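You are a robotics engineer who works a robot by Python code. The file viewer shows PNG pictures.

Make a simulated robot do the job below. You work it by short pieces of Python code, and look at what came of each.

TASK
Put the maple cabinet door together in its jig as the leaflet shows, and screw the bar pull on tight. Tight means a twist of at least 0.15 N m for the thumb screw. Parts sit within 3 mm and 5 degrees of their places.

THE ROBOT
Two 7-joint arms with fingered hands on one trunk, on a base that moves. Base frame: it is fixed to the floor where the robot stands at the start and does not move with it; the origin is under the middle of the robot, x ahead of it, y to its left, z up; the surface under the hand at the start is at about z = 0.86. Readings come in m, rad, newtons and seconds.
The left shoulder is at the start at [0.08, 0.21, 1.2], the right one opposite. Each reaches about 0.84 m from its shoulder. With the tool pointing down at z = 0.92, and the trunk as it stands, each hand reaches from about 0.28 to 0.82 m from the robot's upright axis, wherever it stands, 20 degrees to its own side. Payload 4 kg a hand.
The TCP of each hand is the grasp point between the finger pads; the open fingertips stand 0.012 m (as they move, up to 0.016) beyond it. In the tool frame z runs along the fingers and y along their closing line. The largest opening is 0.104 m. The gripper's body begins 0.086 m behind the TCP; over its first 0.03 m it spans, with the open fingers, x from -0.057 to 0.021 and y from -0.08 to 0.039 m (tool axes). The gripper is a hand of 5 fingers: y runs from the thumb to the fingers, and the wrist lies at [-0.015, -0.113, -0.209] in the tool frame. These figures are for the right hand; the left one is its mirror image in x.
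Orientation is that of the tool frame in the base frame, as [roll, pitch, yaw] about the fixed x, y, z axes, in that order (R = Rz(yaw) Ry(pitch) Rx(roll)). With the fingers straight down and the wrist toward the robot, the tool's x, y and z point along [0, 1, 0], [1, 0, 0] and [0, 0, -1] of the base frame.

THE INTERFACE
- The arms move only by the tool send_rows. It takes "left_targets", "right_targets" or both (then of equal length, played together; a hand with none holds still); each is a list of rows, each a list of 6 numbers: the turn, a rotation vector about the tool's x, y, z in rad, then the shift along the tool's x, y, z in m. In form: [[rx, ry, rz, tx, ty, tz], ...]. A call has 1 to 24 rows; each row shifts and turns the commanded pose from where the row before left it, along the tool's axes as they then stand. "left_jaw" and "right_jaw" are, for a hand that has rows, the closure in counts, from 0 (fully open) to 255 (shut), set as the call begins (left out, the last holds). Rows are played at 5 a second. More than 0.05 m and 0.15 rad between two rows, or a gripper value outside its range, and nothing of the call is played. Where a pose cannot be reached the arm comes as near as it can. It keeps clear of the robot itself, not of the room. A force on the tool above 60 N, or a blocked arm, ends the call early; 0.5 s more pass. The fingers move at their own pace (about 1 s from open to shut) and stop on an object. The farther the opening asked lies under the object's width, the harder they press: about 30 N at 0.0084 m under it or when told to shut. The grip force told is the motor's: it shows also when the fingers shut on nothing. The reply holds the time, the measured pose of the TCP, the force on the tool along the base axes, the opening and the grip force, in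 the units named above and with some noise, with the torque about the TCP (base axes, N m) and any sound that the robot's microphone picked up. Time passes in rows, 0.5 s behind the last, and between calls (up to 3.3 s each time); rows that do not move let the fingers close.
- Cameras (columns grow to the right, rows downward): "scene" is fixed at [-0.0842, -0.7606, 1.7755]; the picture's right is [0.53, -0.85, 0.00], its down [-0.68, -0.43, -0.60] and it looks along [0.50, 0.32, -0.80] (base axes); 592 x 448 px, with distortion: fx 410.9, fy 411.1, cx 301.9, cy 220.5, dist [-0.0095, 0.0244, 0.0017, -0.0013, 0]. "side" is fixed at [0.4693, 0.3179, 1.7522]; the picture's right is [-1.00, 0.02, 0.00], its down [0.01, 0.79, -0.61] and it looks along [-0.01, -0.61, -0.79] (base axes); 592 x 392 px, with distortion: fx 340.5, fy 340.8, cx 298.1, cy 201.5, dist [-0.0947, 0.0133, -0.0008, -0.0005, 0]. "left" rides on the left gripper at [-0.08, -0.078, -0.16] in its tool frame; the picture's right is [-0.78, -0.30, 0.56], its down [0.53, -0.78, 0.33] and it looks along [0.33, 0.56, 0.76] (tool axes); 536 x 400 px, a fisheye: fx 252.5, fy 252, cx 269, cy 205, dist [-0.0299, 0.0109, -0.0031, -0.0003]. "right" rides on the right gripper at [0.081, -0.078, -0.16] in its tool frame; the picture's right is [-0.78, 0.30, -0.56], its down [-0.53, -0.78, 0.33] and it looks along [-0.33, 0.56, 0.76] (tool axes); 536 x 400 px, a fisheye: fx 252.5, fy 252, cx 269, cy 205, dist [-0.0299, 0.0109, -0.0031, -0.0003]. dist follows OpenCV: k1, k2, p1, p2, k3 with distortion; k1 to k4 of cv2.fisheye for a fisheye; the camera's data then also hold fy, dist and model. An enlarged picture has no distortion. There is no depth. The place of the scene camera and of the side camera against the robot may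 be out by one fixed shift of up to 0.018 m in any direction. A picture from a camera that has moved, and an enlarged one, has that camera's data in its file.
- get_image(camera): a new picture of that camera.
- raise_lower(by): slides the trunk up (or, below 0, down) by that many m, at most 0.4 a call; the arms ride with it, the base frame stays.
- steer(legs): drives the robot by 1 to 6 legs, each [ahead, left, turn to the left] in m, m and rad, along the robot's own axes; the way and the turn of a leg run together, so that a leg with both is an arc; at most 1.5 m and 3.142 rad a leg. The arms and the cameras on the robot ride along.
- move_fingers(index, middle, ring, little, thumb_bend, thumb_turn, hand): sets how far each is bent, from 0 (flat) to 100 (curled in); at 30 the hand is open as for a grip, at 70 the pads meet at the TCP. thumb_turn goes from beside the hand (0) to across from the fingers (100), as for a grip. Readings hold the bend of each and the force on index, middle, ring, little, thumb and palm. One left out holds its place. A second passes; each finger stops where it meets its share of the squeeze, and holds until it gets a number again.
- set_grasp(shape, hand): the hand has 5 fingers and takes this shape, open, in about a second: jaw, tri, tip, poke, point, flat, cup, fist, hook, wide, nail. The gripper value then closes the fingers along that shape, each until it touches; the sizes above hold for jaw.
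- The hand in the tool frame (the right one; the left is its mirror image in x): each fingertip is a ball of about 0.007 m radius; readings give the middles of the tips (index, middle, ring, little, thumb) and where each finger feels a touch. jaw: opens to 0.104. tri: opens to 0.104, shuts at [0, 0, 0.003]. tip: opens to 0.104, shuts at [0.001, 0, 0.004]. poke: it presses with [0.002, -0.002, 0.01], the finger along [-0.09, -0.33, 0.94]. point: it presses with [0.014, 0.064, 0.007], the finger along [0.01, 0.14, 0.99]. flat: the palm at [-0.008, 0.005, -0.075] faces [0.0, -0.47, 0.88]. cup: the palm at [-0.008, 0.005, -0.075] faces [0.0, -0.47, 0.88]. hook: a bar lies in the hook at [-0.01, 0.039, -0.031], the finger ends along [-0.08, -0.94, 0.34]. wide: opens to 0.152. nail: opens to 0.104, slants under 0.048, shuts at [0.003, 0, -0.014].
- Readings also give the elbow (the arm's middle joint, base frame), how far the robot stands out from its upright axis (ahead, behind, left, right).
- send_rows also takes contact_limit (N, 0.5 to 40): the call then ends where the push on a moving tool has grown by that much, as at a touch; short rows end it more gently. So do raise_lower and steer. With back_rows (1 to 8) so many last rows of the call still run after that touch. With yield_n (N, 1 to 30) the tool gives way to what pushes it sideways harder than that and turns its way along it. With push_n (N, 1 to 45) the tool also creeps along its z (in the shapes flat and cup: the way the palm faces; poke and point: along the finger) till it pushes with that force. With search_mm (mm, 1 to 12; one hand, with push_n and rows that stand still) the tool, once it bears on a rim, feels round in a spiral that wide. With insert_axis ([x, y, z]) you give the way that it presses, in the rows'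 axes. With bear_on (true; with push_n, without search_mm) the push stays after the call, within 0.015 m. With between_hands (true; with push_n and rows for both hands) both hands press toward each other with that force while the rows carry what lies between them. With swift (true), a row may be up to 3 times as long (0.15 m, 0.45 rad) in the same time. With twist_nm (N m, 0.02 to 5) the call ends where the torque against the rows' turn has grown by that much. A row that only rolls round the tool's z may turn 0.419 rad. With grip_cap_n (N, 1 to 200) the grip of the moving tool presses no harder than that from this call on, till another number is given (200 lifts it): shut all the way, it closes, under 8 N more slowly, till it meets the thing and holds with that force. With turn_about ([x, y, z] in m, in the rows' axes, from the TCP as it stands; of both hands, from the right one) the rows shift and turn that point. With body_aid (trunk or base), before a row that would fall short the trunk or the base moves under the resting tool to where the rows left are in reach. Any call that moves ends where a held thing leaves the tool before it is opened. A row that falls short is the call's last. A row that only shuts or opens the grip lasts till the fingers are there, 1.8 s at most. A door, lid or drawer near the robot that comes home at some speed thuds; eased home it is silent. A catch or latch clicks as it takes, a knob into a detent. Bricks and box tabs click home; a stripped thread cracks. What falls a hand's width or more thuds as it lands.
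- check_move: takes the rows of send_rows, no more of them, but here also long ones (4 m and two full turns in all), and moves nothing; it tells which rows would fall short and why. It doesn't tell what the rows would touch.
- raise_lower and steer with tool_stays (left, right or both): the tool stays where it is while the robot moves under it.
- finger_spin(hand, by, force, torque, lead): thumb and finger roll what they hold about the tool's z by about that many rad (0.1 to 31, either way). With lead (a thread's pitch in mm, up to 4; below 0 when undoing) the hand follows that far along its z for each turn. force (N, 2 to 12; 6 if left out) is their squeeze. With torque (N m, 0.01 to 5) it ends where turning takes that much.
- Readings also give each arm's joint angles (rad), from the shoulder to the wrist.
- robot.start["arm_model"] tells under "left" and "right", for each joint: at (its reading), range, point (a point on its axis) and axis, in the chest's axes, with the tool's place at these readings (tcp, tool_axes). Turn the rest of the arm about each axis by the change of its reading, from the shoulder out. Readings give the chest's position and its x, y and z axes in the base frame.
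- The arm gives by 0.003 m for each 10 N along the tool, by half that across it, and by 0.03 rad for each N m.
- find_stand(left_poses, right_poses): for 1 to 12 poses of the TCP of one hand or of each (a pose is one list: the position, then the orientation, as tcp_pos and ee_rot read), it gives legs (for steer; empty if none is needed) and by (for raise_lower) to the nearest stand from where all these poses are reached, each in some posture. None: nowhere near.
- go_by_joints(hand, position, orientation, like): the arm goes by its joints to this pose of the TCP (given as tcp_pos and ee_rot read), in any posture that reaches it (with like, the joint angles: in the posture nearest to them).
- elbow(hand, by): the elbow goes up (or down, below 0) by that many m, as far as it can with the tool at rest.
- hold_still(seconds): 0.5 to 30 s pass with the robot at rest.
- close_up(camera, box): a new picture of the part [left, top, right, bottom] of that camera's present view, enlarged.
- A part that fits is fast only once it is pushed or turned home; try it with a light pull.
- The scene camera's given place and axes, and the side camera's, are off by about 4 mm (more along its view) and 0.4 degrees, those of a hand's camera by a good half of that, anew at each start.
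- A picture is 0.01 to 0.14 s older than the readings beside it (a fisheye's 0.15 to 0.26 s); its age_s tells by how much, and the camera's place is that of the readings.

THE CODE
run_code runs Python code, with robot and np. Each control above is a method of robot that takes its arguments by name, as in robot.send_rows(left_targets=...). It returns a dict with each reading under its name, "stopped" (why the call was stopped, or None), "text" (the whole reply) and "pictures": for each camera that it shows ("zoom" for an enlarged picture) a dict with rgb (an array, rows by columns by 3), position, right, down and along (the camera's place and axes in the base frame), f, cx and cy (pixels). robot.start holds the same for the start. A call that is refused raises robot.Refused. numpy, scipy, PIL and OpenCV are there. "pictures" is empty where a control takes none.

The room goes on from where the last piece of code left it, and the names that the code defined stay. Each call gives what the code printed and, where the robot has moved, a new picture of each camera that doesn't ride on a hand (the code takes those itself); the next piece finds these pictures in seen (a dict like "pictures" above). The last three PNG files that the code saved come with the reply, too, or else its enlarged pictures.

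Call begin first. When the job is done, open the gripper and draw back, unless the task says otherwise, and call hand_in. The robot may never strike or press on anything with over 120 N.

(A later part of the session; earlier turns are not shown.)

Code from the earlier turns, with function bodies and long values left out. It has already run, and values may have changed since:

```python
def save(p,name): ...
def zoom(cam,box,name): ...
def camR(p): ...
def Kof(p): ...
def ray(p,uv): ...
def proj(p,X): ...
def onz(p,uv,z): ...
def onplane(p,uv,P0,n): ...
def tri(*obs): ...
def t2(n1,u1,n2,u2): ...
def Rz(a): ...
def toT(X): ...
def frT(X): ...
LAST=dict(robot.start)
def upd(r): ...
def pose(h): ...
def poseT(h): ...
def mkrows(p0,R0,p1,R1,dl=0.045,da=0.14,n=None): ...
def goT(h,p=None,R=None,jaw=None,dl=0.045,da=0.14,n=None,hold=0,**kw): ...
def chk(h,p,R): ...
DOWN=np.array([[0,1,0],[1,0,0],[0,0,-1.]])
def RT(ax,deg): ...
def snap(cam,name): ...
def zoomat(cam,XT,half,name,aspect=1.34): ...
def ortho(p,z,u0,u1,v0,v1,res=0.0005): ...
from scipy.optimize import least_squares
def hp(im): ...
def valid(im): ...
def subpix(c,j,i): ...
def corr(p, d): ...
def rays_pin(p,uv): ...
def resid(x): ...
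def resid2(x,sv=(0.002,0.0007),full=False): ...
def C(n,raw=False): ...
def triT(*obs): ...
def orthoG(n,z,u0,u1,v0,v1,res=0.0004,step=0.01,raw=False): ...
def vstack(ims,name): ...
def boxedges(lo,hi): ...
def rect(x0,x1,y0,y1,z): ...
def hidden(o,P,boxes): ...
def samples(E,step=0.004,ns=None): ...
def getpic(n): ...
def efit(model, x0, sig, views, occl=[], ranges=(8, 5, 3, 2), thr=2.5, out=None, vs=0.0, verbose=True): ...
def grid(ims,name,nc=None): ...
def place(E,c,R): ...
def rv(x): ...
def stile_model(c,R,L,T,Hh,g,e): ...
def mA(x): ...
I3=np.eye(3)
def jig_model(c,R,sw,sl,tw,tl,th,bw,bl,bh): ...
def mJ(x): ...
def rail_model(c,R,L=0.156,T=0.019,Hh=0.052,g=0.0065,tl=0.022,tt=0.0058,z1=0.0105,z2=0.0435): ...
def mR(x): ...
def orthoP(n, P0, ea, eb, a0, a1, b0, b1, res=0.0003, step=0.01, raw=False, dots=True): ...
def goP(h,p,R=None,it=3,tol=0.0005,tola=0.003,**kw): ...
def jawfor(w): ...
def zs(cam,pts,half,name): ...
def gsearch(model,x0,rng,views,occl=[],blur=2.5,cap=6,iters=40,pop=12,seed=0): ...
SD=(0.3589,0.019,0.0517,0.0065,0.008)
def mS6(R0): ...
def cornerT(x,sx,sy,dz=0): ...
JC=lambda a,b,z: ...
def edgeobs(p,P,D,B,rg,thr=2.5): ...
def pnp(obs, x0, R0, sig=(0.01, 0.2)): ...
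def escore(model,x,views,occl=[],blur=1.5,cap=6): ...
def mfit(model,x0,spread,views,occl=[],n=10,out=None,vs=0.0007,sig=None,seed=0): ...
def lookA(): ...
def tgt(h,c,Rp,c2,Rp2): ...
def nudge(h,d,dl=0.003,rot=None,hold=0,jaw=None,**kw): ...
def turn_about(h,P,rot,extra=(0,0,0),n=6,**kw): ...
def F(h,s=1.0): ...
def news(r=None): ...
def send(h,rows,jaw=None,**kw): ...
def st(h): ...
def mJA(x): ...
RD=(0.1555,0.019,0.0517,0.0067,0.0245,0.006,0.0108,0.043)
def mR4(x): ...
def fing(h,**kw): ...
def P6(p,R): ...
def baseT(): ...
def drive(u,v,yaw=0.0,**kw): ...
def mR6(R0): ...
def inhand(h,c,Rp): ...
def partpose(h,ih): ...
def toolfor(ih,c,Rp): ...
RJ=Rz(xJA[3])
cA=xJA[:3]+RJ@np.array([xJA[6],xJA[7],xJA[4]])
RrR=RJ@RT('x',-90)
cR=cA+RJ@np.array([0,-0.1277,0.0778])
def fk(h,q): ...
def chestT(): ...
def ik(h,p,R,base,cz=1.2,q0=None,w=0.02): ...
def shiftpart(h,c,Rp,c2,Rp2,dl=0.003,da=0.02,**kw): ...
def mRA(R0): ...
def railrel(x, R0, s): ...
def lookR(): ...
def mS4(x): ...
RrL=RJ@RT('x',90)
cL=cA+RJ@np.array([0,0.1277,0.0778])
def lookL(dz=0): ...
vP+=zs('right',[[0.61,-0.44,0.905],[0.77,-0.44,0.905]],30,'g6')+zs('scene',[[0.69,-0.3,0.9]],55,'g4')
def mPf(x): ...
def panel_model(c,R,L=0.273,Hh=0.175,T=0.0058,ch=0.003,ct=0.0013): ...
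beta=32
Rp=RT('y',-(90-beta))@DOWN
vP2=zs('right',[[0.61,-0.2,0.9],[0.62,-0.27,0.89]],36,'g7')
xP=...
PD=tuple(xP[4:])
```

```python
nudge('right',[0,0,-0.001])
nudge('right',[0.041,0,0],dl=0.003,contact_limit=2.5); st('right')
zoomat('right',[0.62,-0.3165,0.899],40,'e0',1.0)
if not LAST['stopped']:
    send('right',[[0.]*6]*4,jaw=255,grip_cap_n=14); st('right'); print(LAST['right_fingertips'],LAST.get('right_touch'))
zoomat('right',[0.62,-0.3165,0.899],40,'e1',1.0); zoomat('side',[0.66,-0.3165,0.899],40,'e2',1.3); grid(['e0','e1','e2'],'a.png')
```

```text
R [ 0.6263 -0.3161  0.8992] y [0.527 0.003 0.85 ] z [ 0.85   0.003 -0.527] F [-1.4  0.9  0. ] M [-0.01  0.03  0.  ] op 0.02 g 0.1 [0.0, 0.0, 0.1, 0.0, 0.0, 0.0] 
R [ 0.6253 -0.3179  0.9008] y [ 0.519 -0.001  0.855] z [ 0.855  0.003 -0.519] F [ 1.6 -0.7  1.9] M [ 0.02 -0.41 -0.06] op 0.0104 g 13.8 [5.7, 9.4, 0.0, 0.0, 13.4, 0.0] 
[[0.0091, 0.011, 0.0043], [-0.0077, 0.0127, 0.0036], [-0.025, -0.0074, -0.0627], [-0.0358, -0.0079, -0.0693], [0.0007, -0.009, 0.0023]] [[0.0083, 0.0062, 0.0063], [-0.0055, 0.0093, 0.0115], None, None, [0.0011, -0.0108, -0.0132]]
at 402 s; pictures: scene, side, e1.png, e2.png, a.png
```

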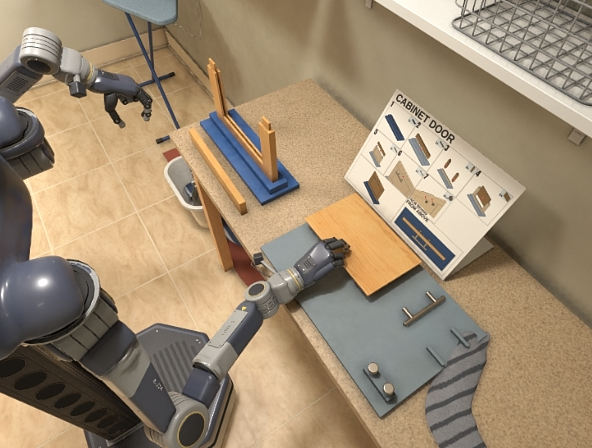

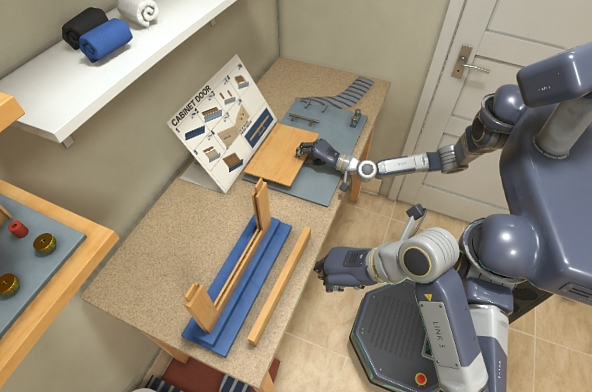

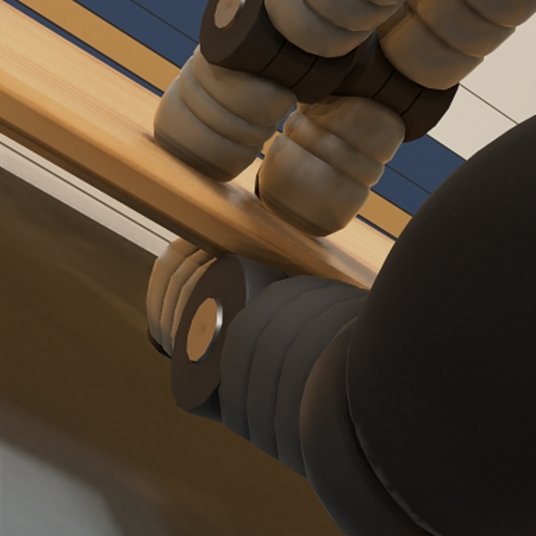

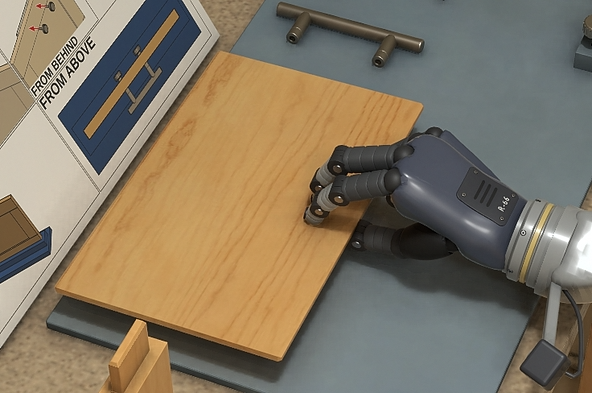

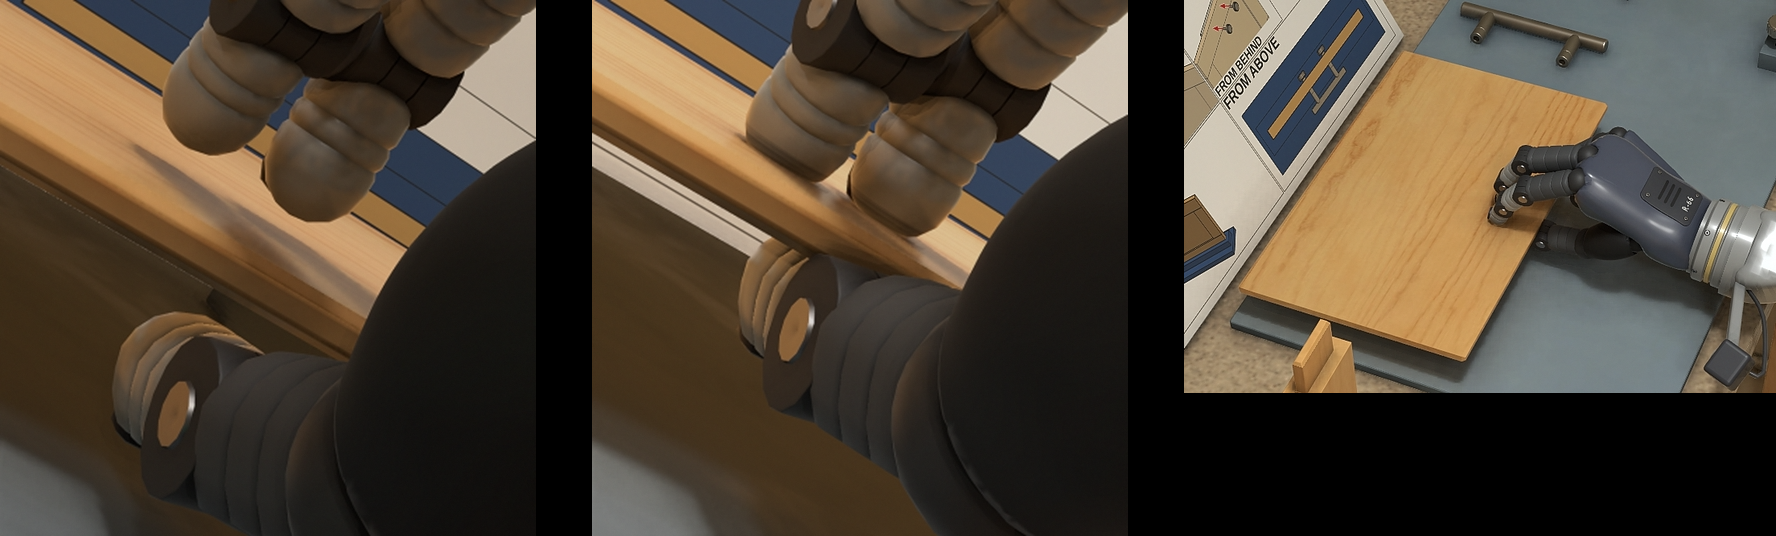

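```python
piv=np.array([0.770,-0.3165,0.896]); p0=poseT('right')[0]; rr=p0-piv
prev=p0.copy()
for phi in(6,12,18,24):
    pn=piv+RT('y',phi)@rr
    nudge('right',pn-prev,dl=0.003); prev=pn; st('right'); print('   ',LAST['right_fingertips'][:2],LAST['right_fingertips'][4],LAST.get('right_touch'))
zoomat('right',poseT('right')[0],60,'e1',1.0); zoomat('side',[0.68,-0.3165,0.92],45,'e2',1.3); grid(['e1','e2'],'a.png')
```

```text
R [ 0.6276 -0.3156  0.9172] y [0.524 0.    0.852] z [ 0.852  0.005 -0.524] F [-0.1 -0.6 -0.5] M [-0.   -0.17  0.  ] op 0.0088 g 14.0 [4.5, 5.5, 0.1, 0.0, 10.1, 0.0] 
    [[0.0085, 0.0097, 0.0041], [-0.008, 0.0111, 0.0029]] [-0.0004, -0.0072, 0.0023] [[0.0084, 0.0043, 0.0047], [-0.0052, 0.0069, 0.0091], None, None, [-0.0003, -0.0059, -0.0071]]
R [ 0.6298 -0.3156  0.9301] y [ 0.526 -0.001  0.85 ] z [ 0.85  -0.004 -0.526] F [ 0.6  0.2 -1.2] M [-0.   -0.07  0.02] op 0.008 g 14.4 [3.6, 4.9, 0.0, 0.0, 9.5, 0.0] 
    [[0.0082, 0.0078, 0.0018], [-0.0084, 0.0091, 0.0027]] [-0.0005, -0.0075, 0.0023] [[0.0078, 0.004, 0.0044], [-0.0069, 0.0042, 0.0061], None, None, [-0.0006, -0.0025, 0.0]]
R [ 0.6347 -0.3161  0.9449] y [0.528 0.001 0.849] z [ 0.849  0.003 -0.528] F [-0.1  0.6 -0.7] M [-0.   -0.02  0.02] op 0.0083 g 14.0 [3.6, 5.0, 0.1, 0.1, 9.4, 0.1] 
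    [[0.0082, 0.0078, 0.0018], [-0.0086, 0.0078, 0.0022]] [0.0006, -0.0072, 0.0015] [[0.0085, 0.0028, 0.0033], [-0.008, 0.0036, 0.0034], None, None, [-0.0003, -0.0026, 0.0008]]
R [ 0.6405 -0.3164  0.9593] y [0.528 0.001 0.849] z [ 0.849  0.003 -0.528] F [-0.2  0.2 -1.2] M [-0.   -0.01  0.03] op 0.0083 g 13.5 [3.5, 4.9, 0.0, 0.1, 9.4, 0.0] 
    [[0.0082, 0.0078, 0.0018], [-0.0086, 0.0078, 0.0022]] [0.0006, -0.0072, 0.0007] [[0.0076, 0.0023, 0.0035], [-0.008, 0.0025, 0.0026], None, None, [-0.0001, -0.0014, 0.0007]]
at 408 s; pictures: scene, side, e1.png, e2.png, a.png
```

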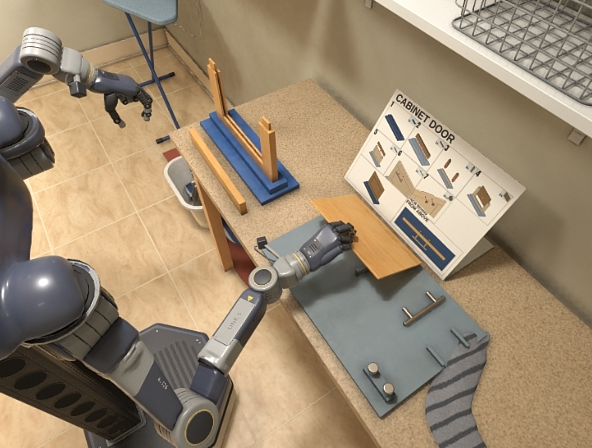

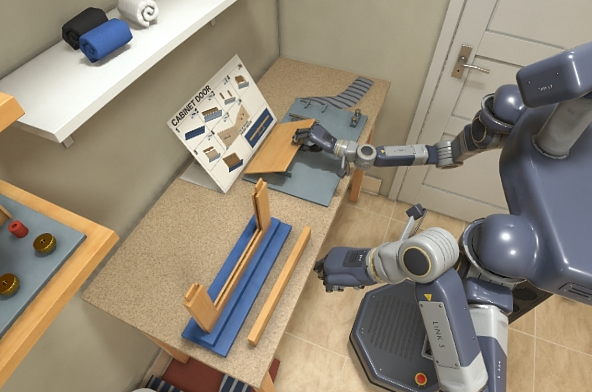

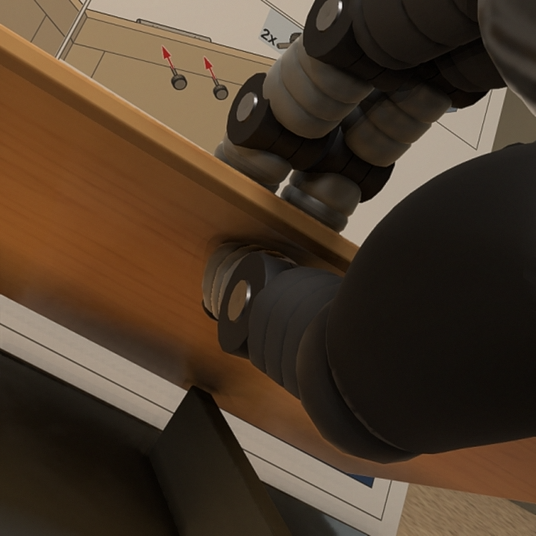

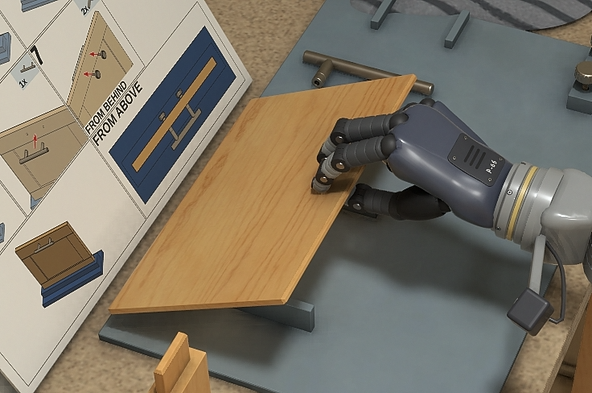

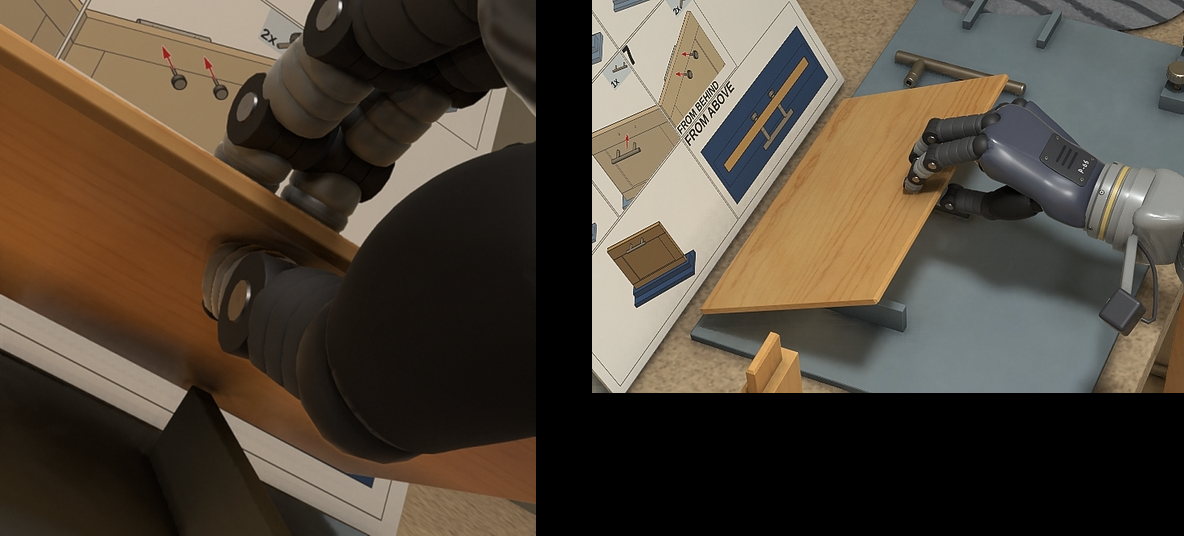

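```python
send('right',[[0.]*6]*3,jaw=255,grip_cap_n=22); st('right')
for phi,far in((36,(0.778,0.890)),(48,(0.768,0.897)),(62,(0.75,0.905)),(76,(0.72,0.915)),(90,(0.67,0.94))):
    pn=np.array([far[0]-0.16*np.cos(np.radians(phi)),-0.3165,far[1]+0.16*np.sin(np.radians(phi))])
    goT('right',pn,RT('y',-(90-min(phi+2,90)))@DOWN,dl=0.006,da=0.04); st('right')
    if LAST['stopped']: break
print(LAST['right_fingertips'],LAST.get('right_touch'),toT(LAST['right_elbow']))
zoomat('right',poseT('right')[0],60,'e1',1.0); zoomat('side',[0.66,-0.3165,1.03],45,'e2',1.3); grid(['e1','e2'],'a.png')
```

```text
R [ 0.6404 -0.3165  0.9595] y [0.528 0.001 0.849] z [ 0.849  0.003 -0.528] F [-0.5 -0.9 -0.5] M [ 0.03 -0.04  0.03] op 0.0057 g 21.8 [6.9, 9.2, 0.0, 0.1, 16.8, 0.0] 
R [ 0.6491 -0.3164  0.983 ] y [ 0.616 -0.005  0.788] z [ 0.788 -0.003 -0.616] F [ 0.4 -0.1 -1.6] M [-0.02  0.04  0.04] op 0.0054 g 22.3 [6.5, 9.2, 0.1, 0.1, 16.7, 0.0] 
R [ 0.6598 -0.3172  1.0168] y [0.765 0.002 0.644] z [ 0.644  0.004 -0.765] F [-0.4  0.5 -1.4] M [-0.01  0.02  0.  ] op 0.0054 g 22.1 [6.6, 9.4, 0.0, 0.1, 16.8, 0.0] 
R [ 0.6755 -0.3155  1.0443] y [0.899 0.003 0.437] z [ 0.437 -0.002 -0.899] F [ 0.   0.2 -0.8] M [-0.02  0.04  0.  ] op 0.0051 g 21.5 [9.4, 7.9, 0.0, 0.0, 17.8, 0.0] 
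R [ 0.6822 -0.3161  1.0698] y [0.978 0.    0.207] z [ 0.207  0.005 -0.978] F [-0.3 -0.8 -1. ] M [0.06 0.02 0.01] op 0.0051 g 22.0 [8.7, 8.0, 0.1, 0.0, 17.0, 0.1] 
R [ 0.6681 -0.317   1.1003] y [ 1.    -0.002  0.001] z [ 0.001 -0.003 -1.   ] F [-0.2 -0.4 -1.1] M [ 0.01  0.   -0.04] op 0.0041 g 21.8 [8.5, 8.3, 0.1, 0.1, 16.9, 0.0] 
[[0.0068, 0.0073, 0.0031], [-0.0115, 0.007, 0.0022], [-0.0249, -0.0043, -0.0652], [-0.0371, -0.0051, -0.0713], [-0.0007, -0.0067, 0.0012]] [[0.0064, 0.0029, 0.0032], [-0.012, 0.0031, 0.0011], None, None, [-0.0003, -0.0029, 0.0022]] [ 0.3272 -0.5101  1.2205]
at 417 s; pictures: scene, side, e1.png, e2.png, a.png
```

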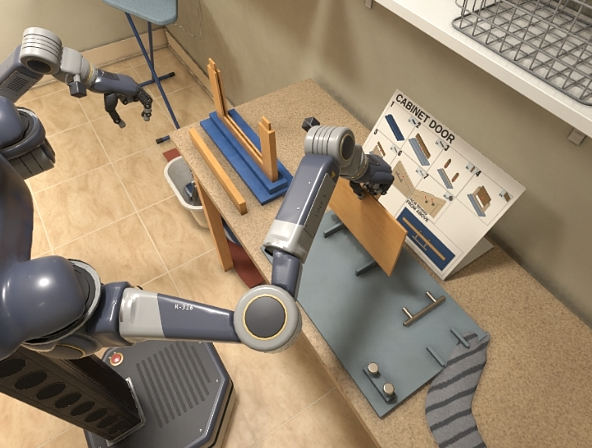

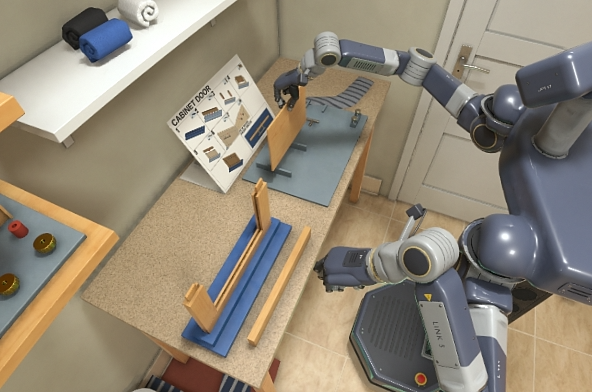

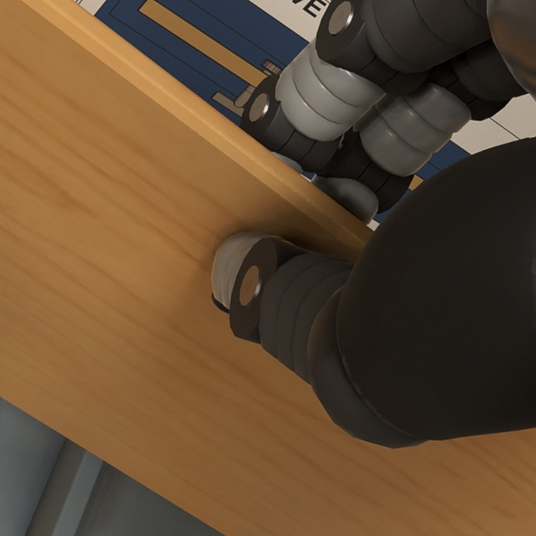

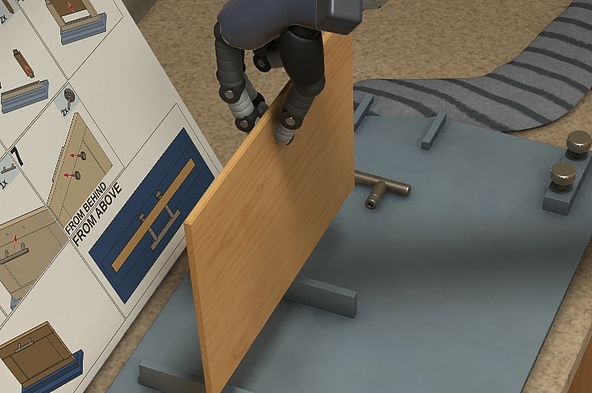

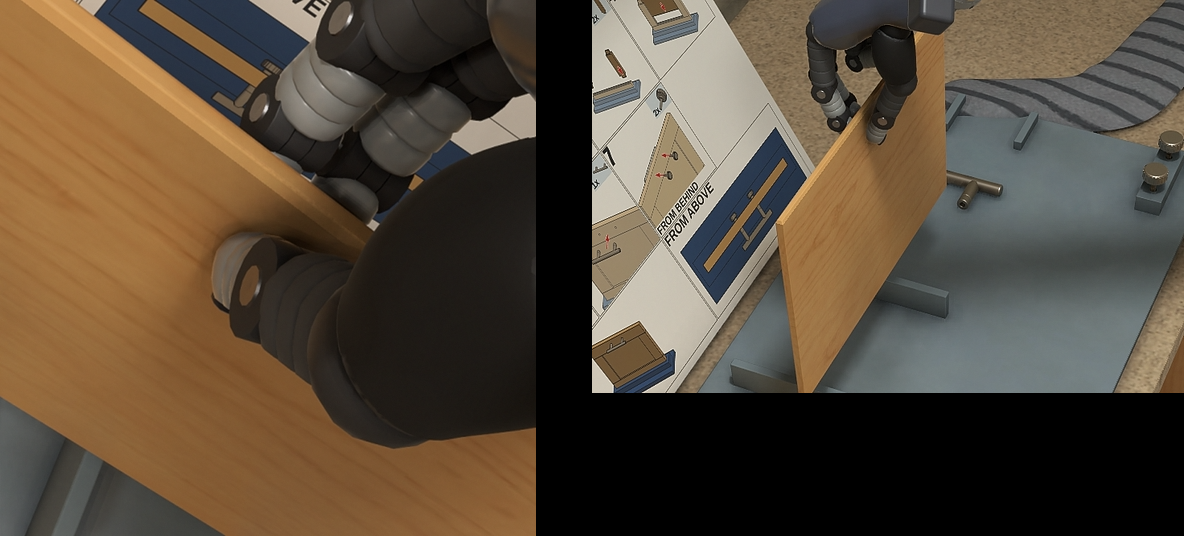

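```python
goT('right',[0.49,-0.30,1.15],DOWN,dl=0.012); st('right')
r=upd(robot.raise_lower(by=0.15)); news(); st('right'); st('left'); print(LAST['chest position'])
drive(0.0,0.22); st('right'); st('left')
goT('right',[0.50,0.157,1.30],DOWN,dl=0.012,hold=3); st('right'); print(toT(LAST['right_elbow']),LAST['right_joint angles'])
def mP6(R0): return lambda x: panel_model(x[:3],rv(x[3:6])@R0,*PD)
p,R=poseT('right'); c=p+[0,0,-0.069]
vP=zs('right',[c+[0,0.12,0.08],c+[0,0.12,-0.08]],45,'g2')+zs('scene',[c],70,'g4')+zs('side',[c],90,'g3')
x=gsearch(mP6(I3),np.r_[c,0,0,0],[.012,.005,.006,.06,.15,.12],vP,blur=4,iters=50)
x=mfit(mP6(I3),x,[.002]*3+[.02]*3,vP,n=5,out='a.png')
```

```text
R [ 0.4925 -0.3002  1.1515] y [ 1.    -0.004  0.005] z [ 0.005 -0.005 -1.   ] F [ 0.2  0.6 -2. ] M [ 0.01 -0.02  0.03] op 0.0054 g 21.7 [8.4, 9.0, 0.1, 0.1, 17.5, 0.0] 
R [ 0.4925 -0.3011  1.3004] y [ 1.    -0.004  0.004] z [ 0.004 -0.005 -1.   ] F [-0.2  0.  -1.4] M [ 0.01 -0.04  0.02] op 0.0054 g 21.9 [8.4, 9.1, 0.0, 0.0, 17.6, 0.0] 
L [0.3262 0.1726 1.2683] y [ 1.    -0.005 -0.006] z [-0.006  0.004 -1.   ] F [-0.   0.1  0.4] M [ 0.01 -0.02  0.  ] op 0.0411 g 0.1 [0.1, 0.0, 0.0, 0.0, 0.0, 0.1] 
[-0.047, -0.1166, 1.3539]
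base [-0.0002  0.2152 -0.0041]
R [0.4921 0.0376 1.3   ] y [1.    0.002 0.002] z [ 0.002 -0.001 -1.   ] F [-0.1 -0.  -1.9] M [-0.03 -0.03  0.02] op 0.0044 g 22.5 [7.6, 9.5, 0.0, 0.1, 16.9, 0.0] 
L [0.3237 0.5105 1.2711] y [ 1.    -0.003 -0.007] z [-0.007  0.009 -1.   ] F [0.4 0.3 0.2] M [ 0.01  0.02 -0.01] op 0.0411 g 0.1 [0.0, 0.0, 0.1, 0.0, 0.1, 0.0] 
R [0.4994 0.1596 1.3019] y [1.    0.004 0.002] z [ 0.002 -0.003 -1.   ] F [ 0.6 -0.2 -1.2] M [ 0.03 -0.01  0.01] op 0.0041 g 22.5 [9.8, 8.0, 0.0, 0.1, 17.8, 0.0] 
[ 0.3337 -0.1387  1.4265] [0.454, 1.848, -1.213, 1.686, 1.271, -1.677, 1.196]
search 479.4 [ 0.5007  0.1604  1.2304 -0.0038 -0.007  -0.0389]
scores [509, 455, 476, 478, 478]
n 598 med px 0.44 x [ 0.5001  0.16    1.2343  0.0005  0.0043 -0.0446] ('shifts', array([-0.9,  0.8, -0.2, -1. ,  0.7, -0. ,  1. , -0.2, -0.5,  0.9, -1.5,  0.8]))
at 429 s; pictures: scene, side, g4_0.png, g3_0.png, a.png
```

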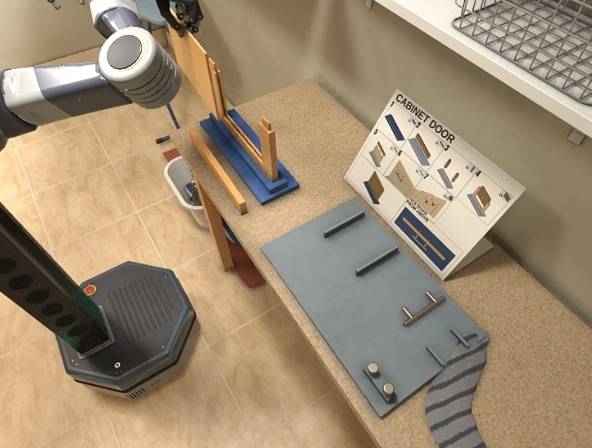

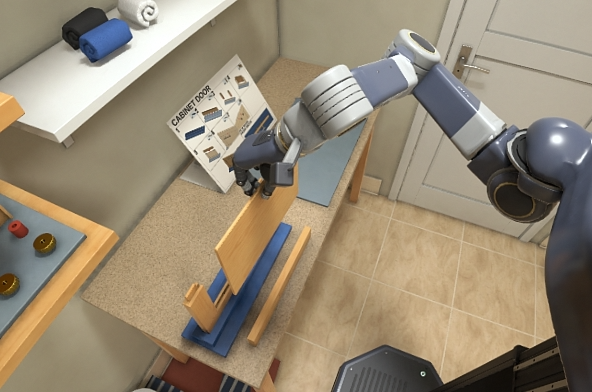

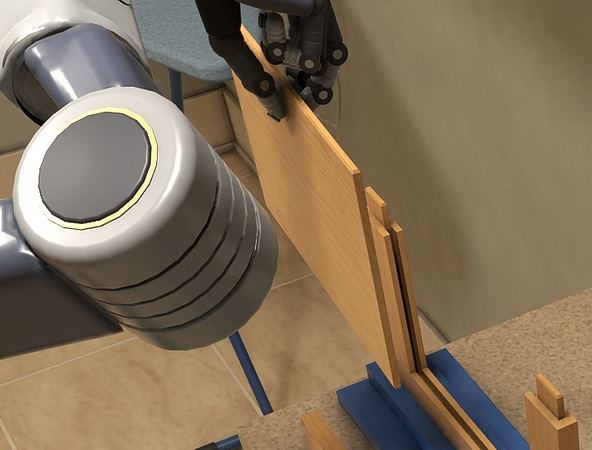

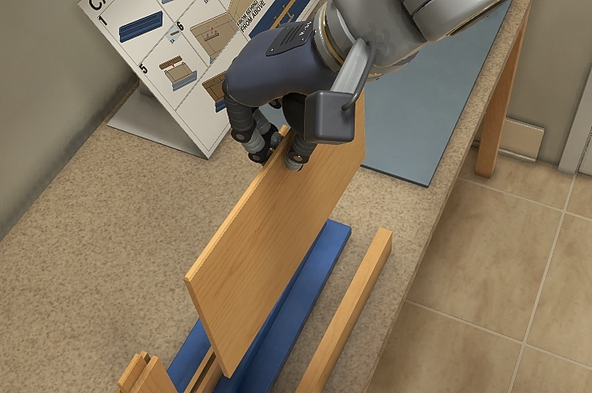

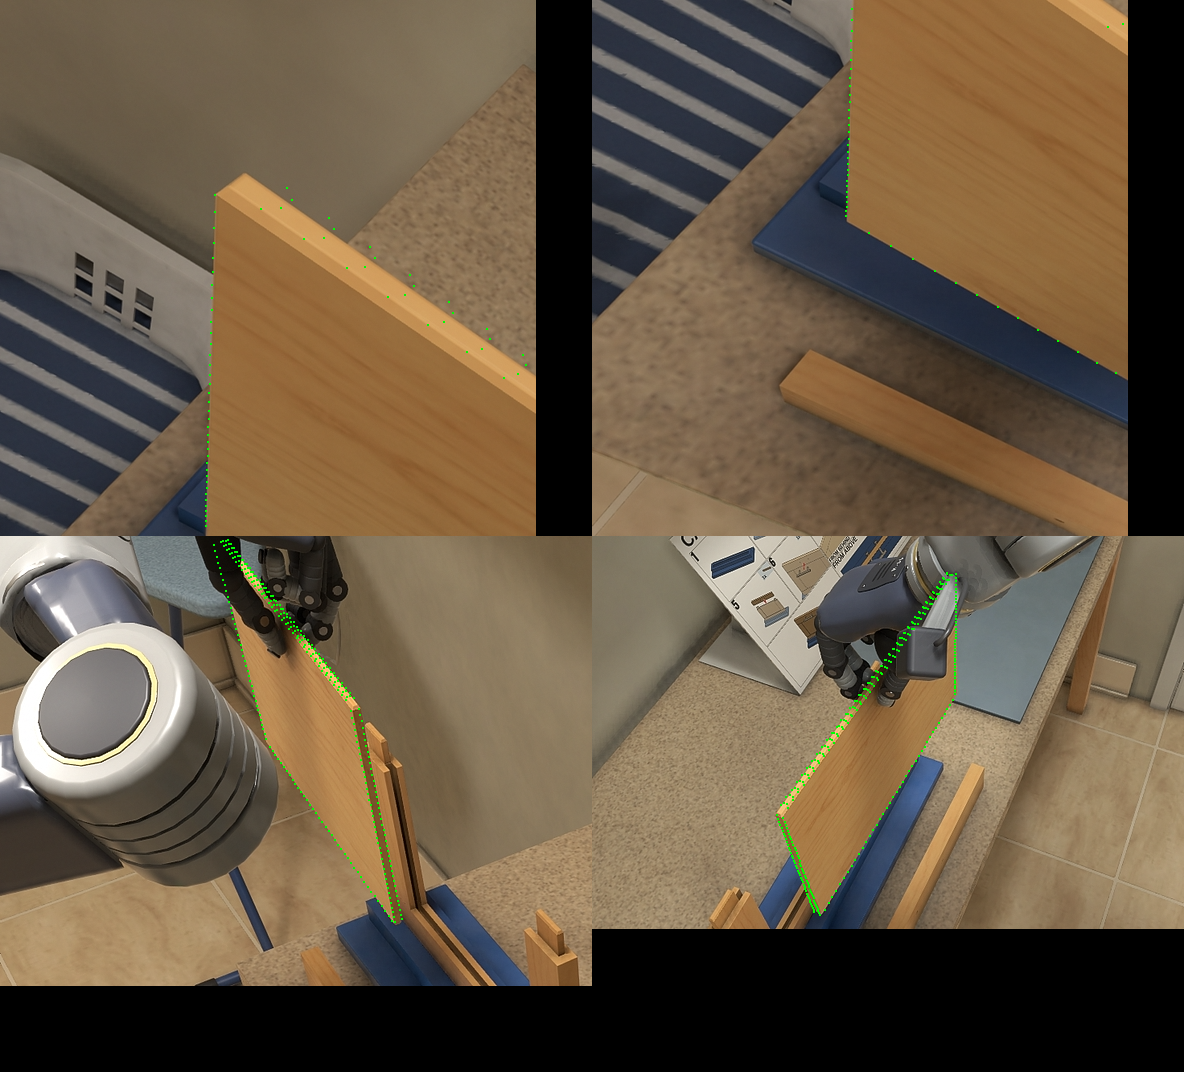

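```python
RL=RT('z',-55)@RT('y',-30)@DOWN; pL=[0.46,0.47,1.17]
c_=chk('left',pL,RL)['text']; print(c_)
if c_.startswith('every'): goT('left',pL,RL,dl=0.03,da=0.1,hold=2); st('left')
st('right')
c=x[:3]
vP=zs('right',[c+[0,0.12,0.08],c+[0,0.12,-0.08]],30,'g2')+zs('scene',[c+[0,-0.13,0.04],c+[0,-0.13,-0.05]],36,'g4')+zs('side',[c+[0,0.1,0]],50,'g3')+zs('left',[c+[0,0.13,-0.07]],40,'g5')
def mPd(x): return panel_model(x[:3],rv(x[3:6]),*x[6:])
xx=mfit(mPd,np.r_[x,0.273,0.177,0.0057,0.0015,0.0014],[.002]*3+[.02]*3+[.001,.001,.0002,.0003,.0002],vP,n=8,out='a.png')
```

```text
every row is in reach
left fingertips at the last pose, as now bent (base frame): [[0.61, 0.209, 1.181], [0.627, 0.212, 1.181], [0.632, 0.275, 1.215], [0.642, 0.28, 1.22], [0.609, 0.261, 1.152]]
L [0.4604 0.4687 1.1706] y [ 0.495 -0.707  0.505] z [ 0.291 -0.413 -0.863] F [0.  0.2 0.1] M [0.01 0.   0.02] op 0.0411 g 0.1 [0.1, 0.0, 0.0, 0.0, 0.1, 0.1] 
R [0.4989 0.1594 1.3022] y [1.    0.002 0.002] z [ 0.002 -0.003 -1.   ] F [ 0.3 -0.5 -1.9] M [-0.    0.01  0.  ] op 0.0042 g 22.1 [9.5, 8.3, 0.0, 0.0, 17.9, 0.0] 
scores [475, 469, 476, 463, 475, 476, 476, 433]
n 535 med px 0.2 x [ 0.501   0.1604  1.2335 -0.0045  0.0177 -0.0316  0.2757  0.1736  0.0056  0.001   0.0012] ('shifts', array([ 0.2,  0.2,  0.2, -0. ,  0. , -0. ,  0.1,  0.2, -0.6, -0.1, -0.1, -0.1,  0.3, -0.1,  0.8, -0.5, -0.2, -0.3]))
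at 432 s; pictures: scene, side, g3_0.png, g5_0.png, a.png
```

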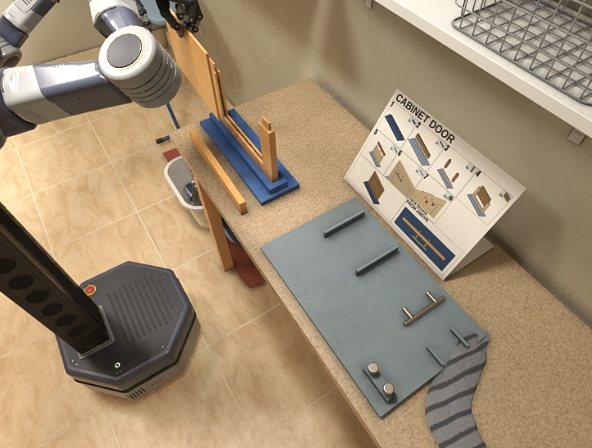

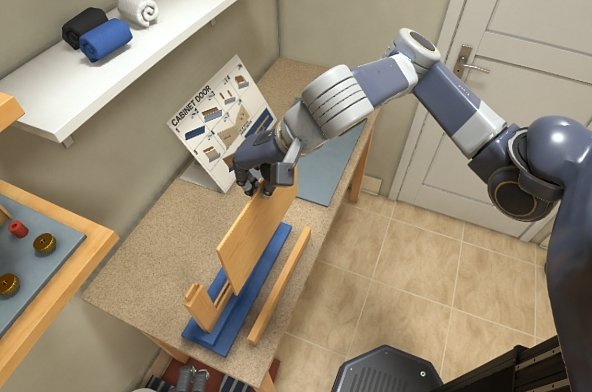

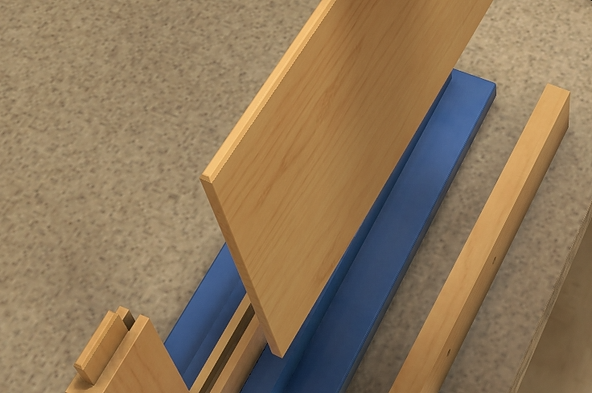

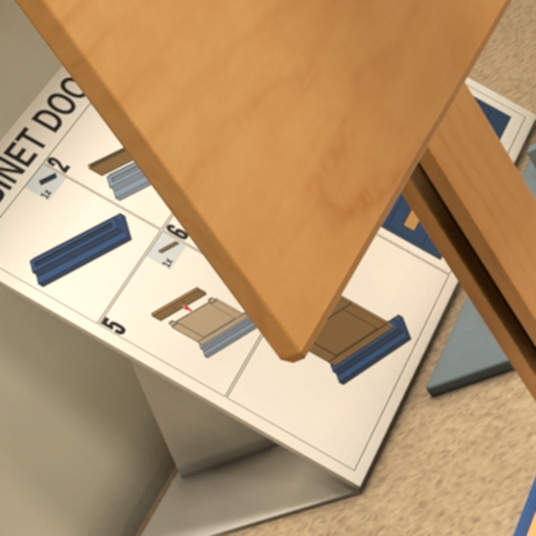

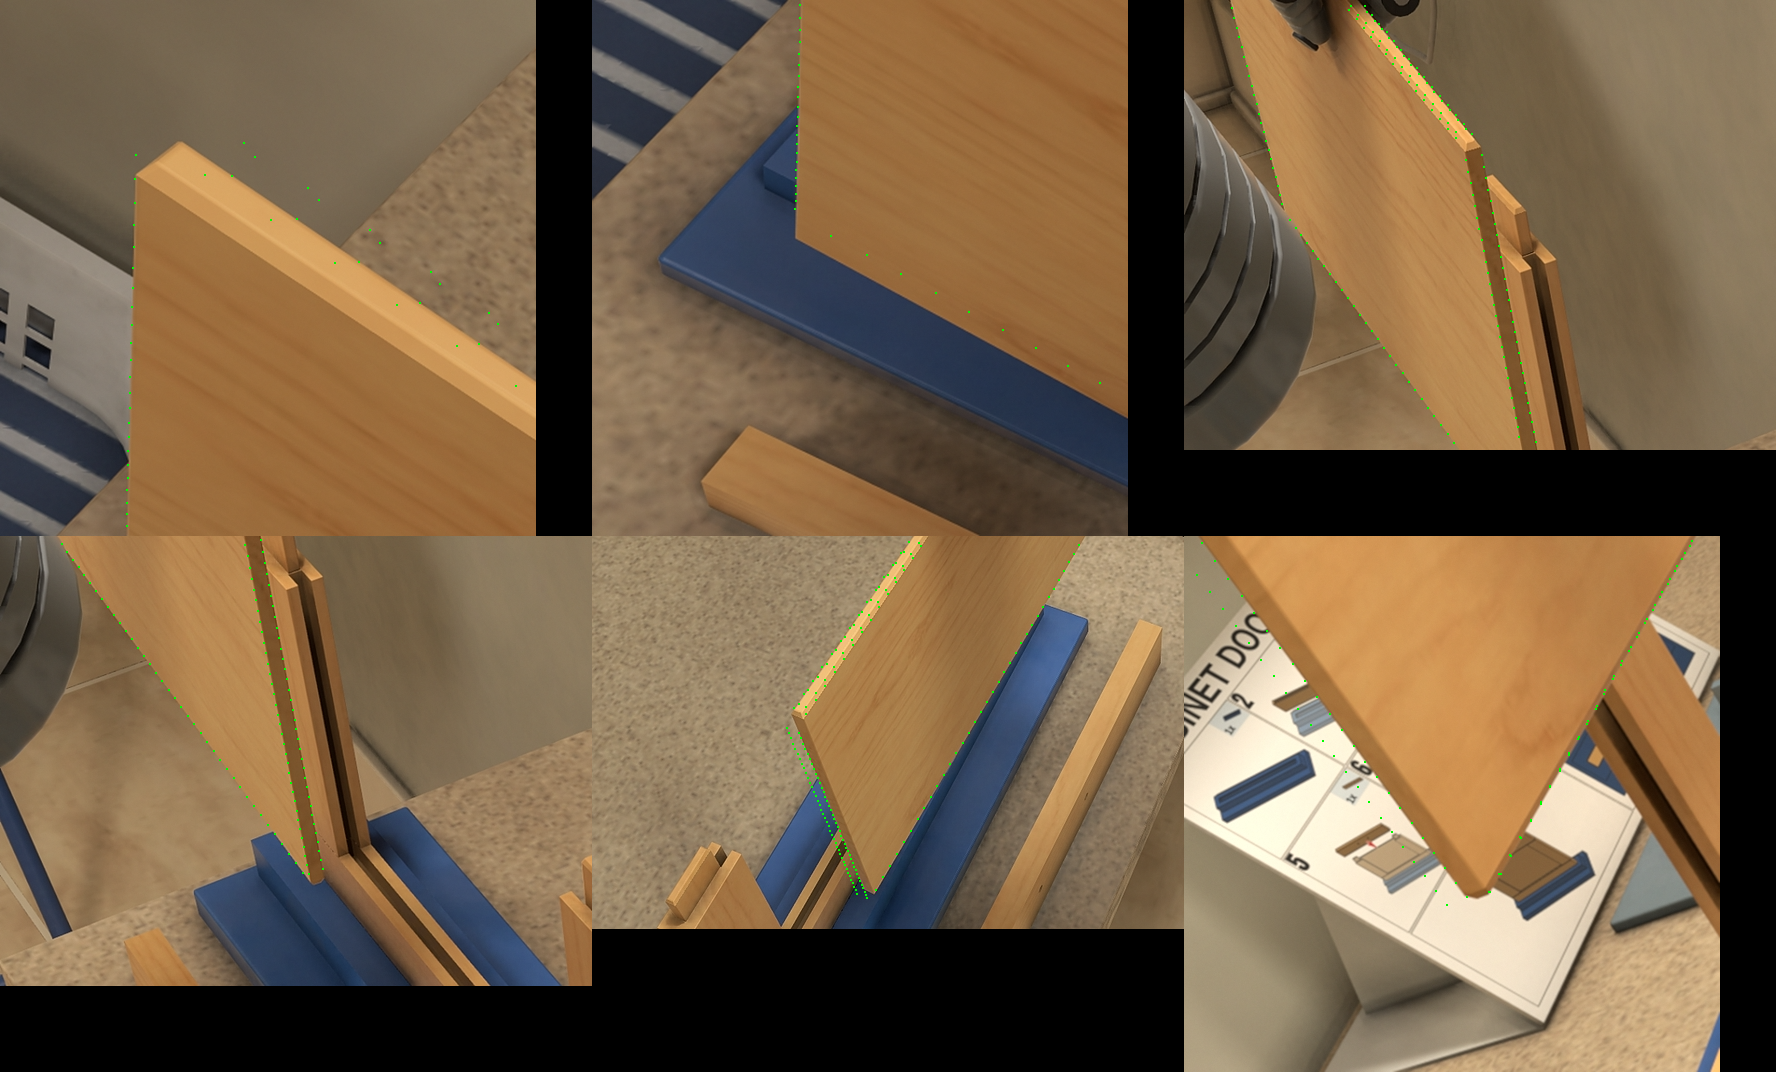

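```python
obs=[('g2_0',(136,175),(-1,1,1)),('g2_1',(204,238),(-1,1,-1)),('g4_0',(281,152),(-1,-1,1)),('g4_0',(297,148),(1,-1,1)),('g4_1',(308,341),(-1,-1,-1)),('g4_1',(324,338),(1,-1,-1)),
 ('g3_0',(212,182),(-1,1,1)),('g3_0',(201,179),(1,1,1)),('g3_0',(283,355),(-1,1,-1)),('g3_0',(272,353),(1,1,-1)),('g5_0',(307,353),(-1,1,-1)),('g5_0',(279,353),(1,1,-1))]
def f(y):
    return np.concatenate([(proj(C(n),frT(y[:3]+rv(y[3:6])@(np.array(s)*[0.00285,y[6]/2,y[7]/2])))[0]-uv)/C(n)['f']*np.linalg.norm(toT(C(n)['position'])-y[:3])*1000 for n,uv,s in obs])
s=least_squares(f,np.r_[x,0.273,0.174],x_scale=1e-3); print(s.x,s.fun.reshape(-1,2).round(1).tolist())
xx=efit(mPd,np.r_[s.x[:7],s.x[7]+0.003,0.0057,0.0015,0.0014],[.001]*3+[.01]*3+[.001,.001,.0002,.0003,.0002],vP,ranges=(14,10,6,4,3,2),vs=0.001,out='a.png')
```

```text
[ 0.499   0.157   1.236  -0.0044  0.0206 -0.0248  0.2755  0.1684] [[3.0, -1.3], [1.0, -0.9], [-0.1, -0.7], [-0.1, -1.1], [0.5, 1.3], [-0.4, 0.4], [2.2, 2.7], [1.3, 1.6], [1.3, 2.4], [1.7, 1.1], [-2.7, -1.6], [-0.5, 0.9]]
n 590 med px 0.18 x [ 0.4986  0.1575  1.2354 -0.0047  0.0177 -0.0317  0.2749  0.1724  0.0056  0.0011  0.0015] ('shifts', array([-1.8,  0.5, -0.4, -1.6,  0.6, -0.3,  1.7,  0.3, -1.2,  1.3, -0.6, -0.2,  1.2, -0.1,  2.6, -1.1, -0.3, -1. ]))
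at 432 s; pictures: a.png
```

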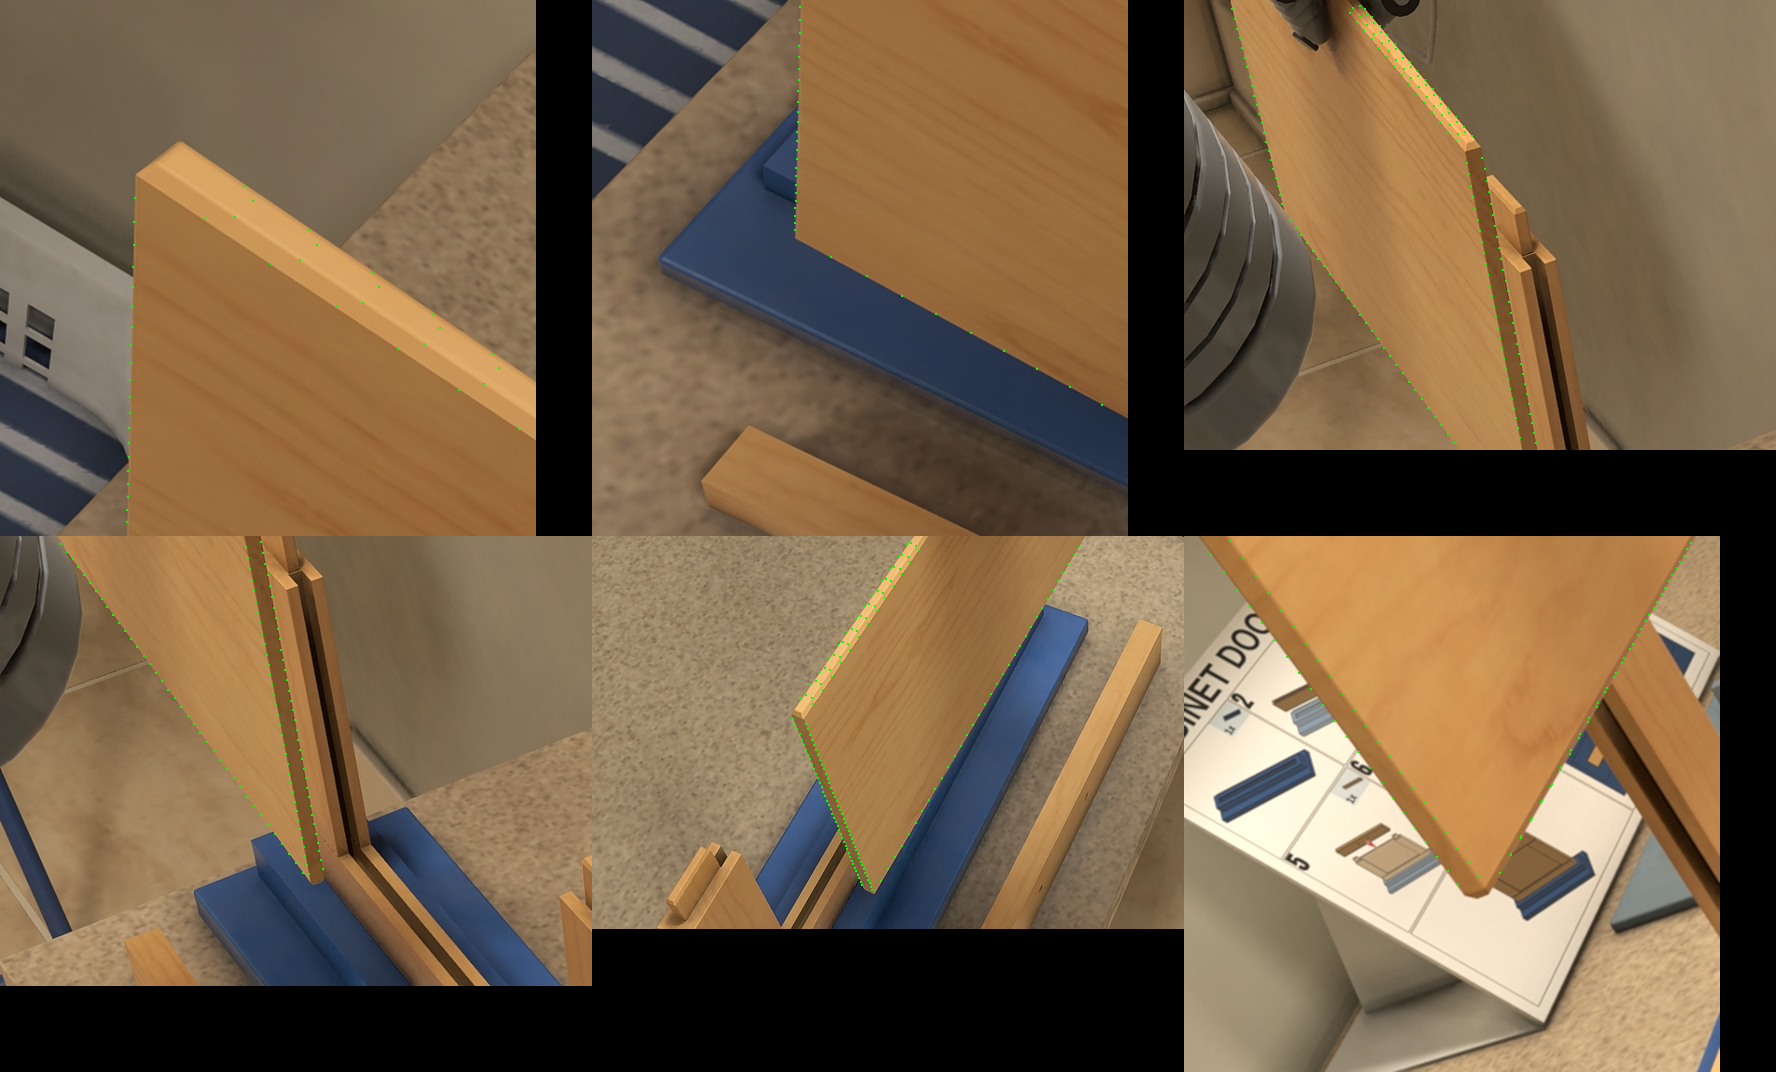

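```python
PD=(0.2742,0.1755,0.0057,0.0018,0.0014)
zSh=cA[2]+0.1555; zTn=zSh+0.0245
cP=np.array([0.6055,0.1566,zTn+0.008+0.08775])
shiftpart('right',xx[:3],rv(xx[3:6]),cP+[0,0,0.015],RJ,dl=0.008)
nudge('right',[0,0,-0.015],dl=0.003,hold=3); st('right')
def frame_model(x):
    # x: common shift(3), lean of right rail (about v), lean of left rail, dv right, dv left
    E=[];B=[]
    for c,R0,ln,dv in((cR,RrR,x[3],x[5]),(cL,RrL,x[4],x[6])):
        foot=c-[0,0,0.0778]; Rl=rv([0,ln,0]); e,b=rail_model(foot+x[:3]+[0,dv,0]+Rl@[0,0,0.0778],Rl@R0,*RD); E+=e;B+=b
    e,b=stile_model(cA+x[:3],RJ,*SD); return E+e,B+b
def mPF(x):
    E,B=panel_model(x[:3],rv(x[3:6])@RJ,*PD); e,b=frame_model(x[6:]); return E+e,B+b
sgP=[.0015]*3+[.012]*3+[.0005]*3+[.005,.005,.0004,.0004]
def lookP(z):
    a=np.array([0.605,0.292,z]); b=np.array([0.606,0.021,z])
    return zs('right',[a],28,'g2')+zs('left',[a],30,'g5')+zs('side',[a+[0,0,0.02]],36,'g3')+zs('scene',[b,a],30,'g4')+zs('right',[a+[0,-0.02,0.15]],45,'g6')
def panrel(x):
    R=rv(x[3:6])@RJ; out=[]
    for s,c,ln,dv in((-1,cR,x[9],x[11]),(1,cL,x[10],x[12])):
        k=x[:3]+R@np.array([0,s*0.1371,-0.08775]); m=c+x[6:9]+[ln*0.1555,dv+s*0.0094,0.0778]; out.append(RJ.T@(k-m))
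    print('corner-groove mm: right',(out[0]*1000).round(1),'left',(out[1]*1000).round(1),'rot',x[3:6].round(4)); return out
vP=lookP(zTn)
x=mfit(mPF,np.r_[cP,0,0,0,0,0.0008,-0.0005,0.002,0.003,0,0],sgP,vP,n=8,vs=0.0012,out='a.png'); d=panrel(x)
```

```text
R [0.6045 0.1584 1.2754] y [0.999 0.039 0.016] z [ 0.016  0.002 -1.   ] F [-0.2 -0.3 -0.9] M [0.03 0.   0.01] op 0.0034 g 22.1 [8.7, 8.1, 0.0, 0.1, 16.8, 0.0] 
scores [898, 876, 926, 939, 940, 938, 932, 945]
n 1066 med px 0.26 x [ 0.6031  0.1588  1.2099  0.0191  0.0327  0.052  -0.0012  0.0018  0.0019  0.0025  0.0028  0.      0.0007] ('shifts', array([-1.4, -0.9, -0.5,  0.7, -1.5, -0.9, -0.6, -0.2,  3.1,  1.7, -1.5, -2.5, -0. ,  3.5, -1.1, -2.3, -1.5,  0.9]))
corner-groove mm: right [ 2.5  3.  27.7] left [-11.9   2.   33.3] rot [0.0191 0.0327 0.052 ]
at 437 s; pictures: scene, side, g4_1.png, g6_0.png, a.png
```

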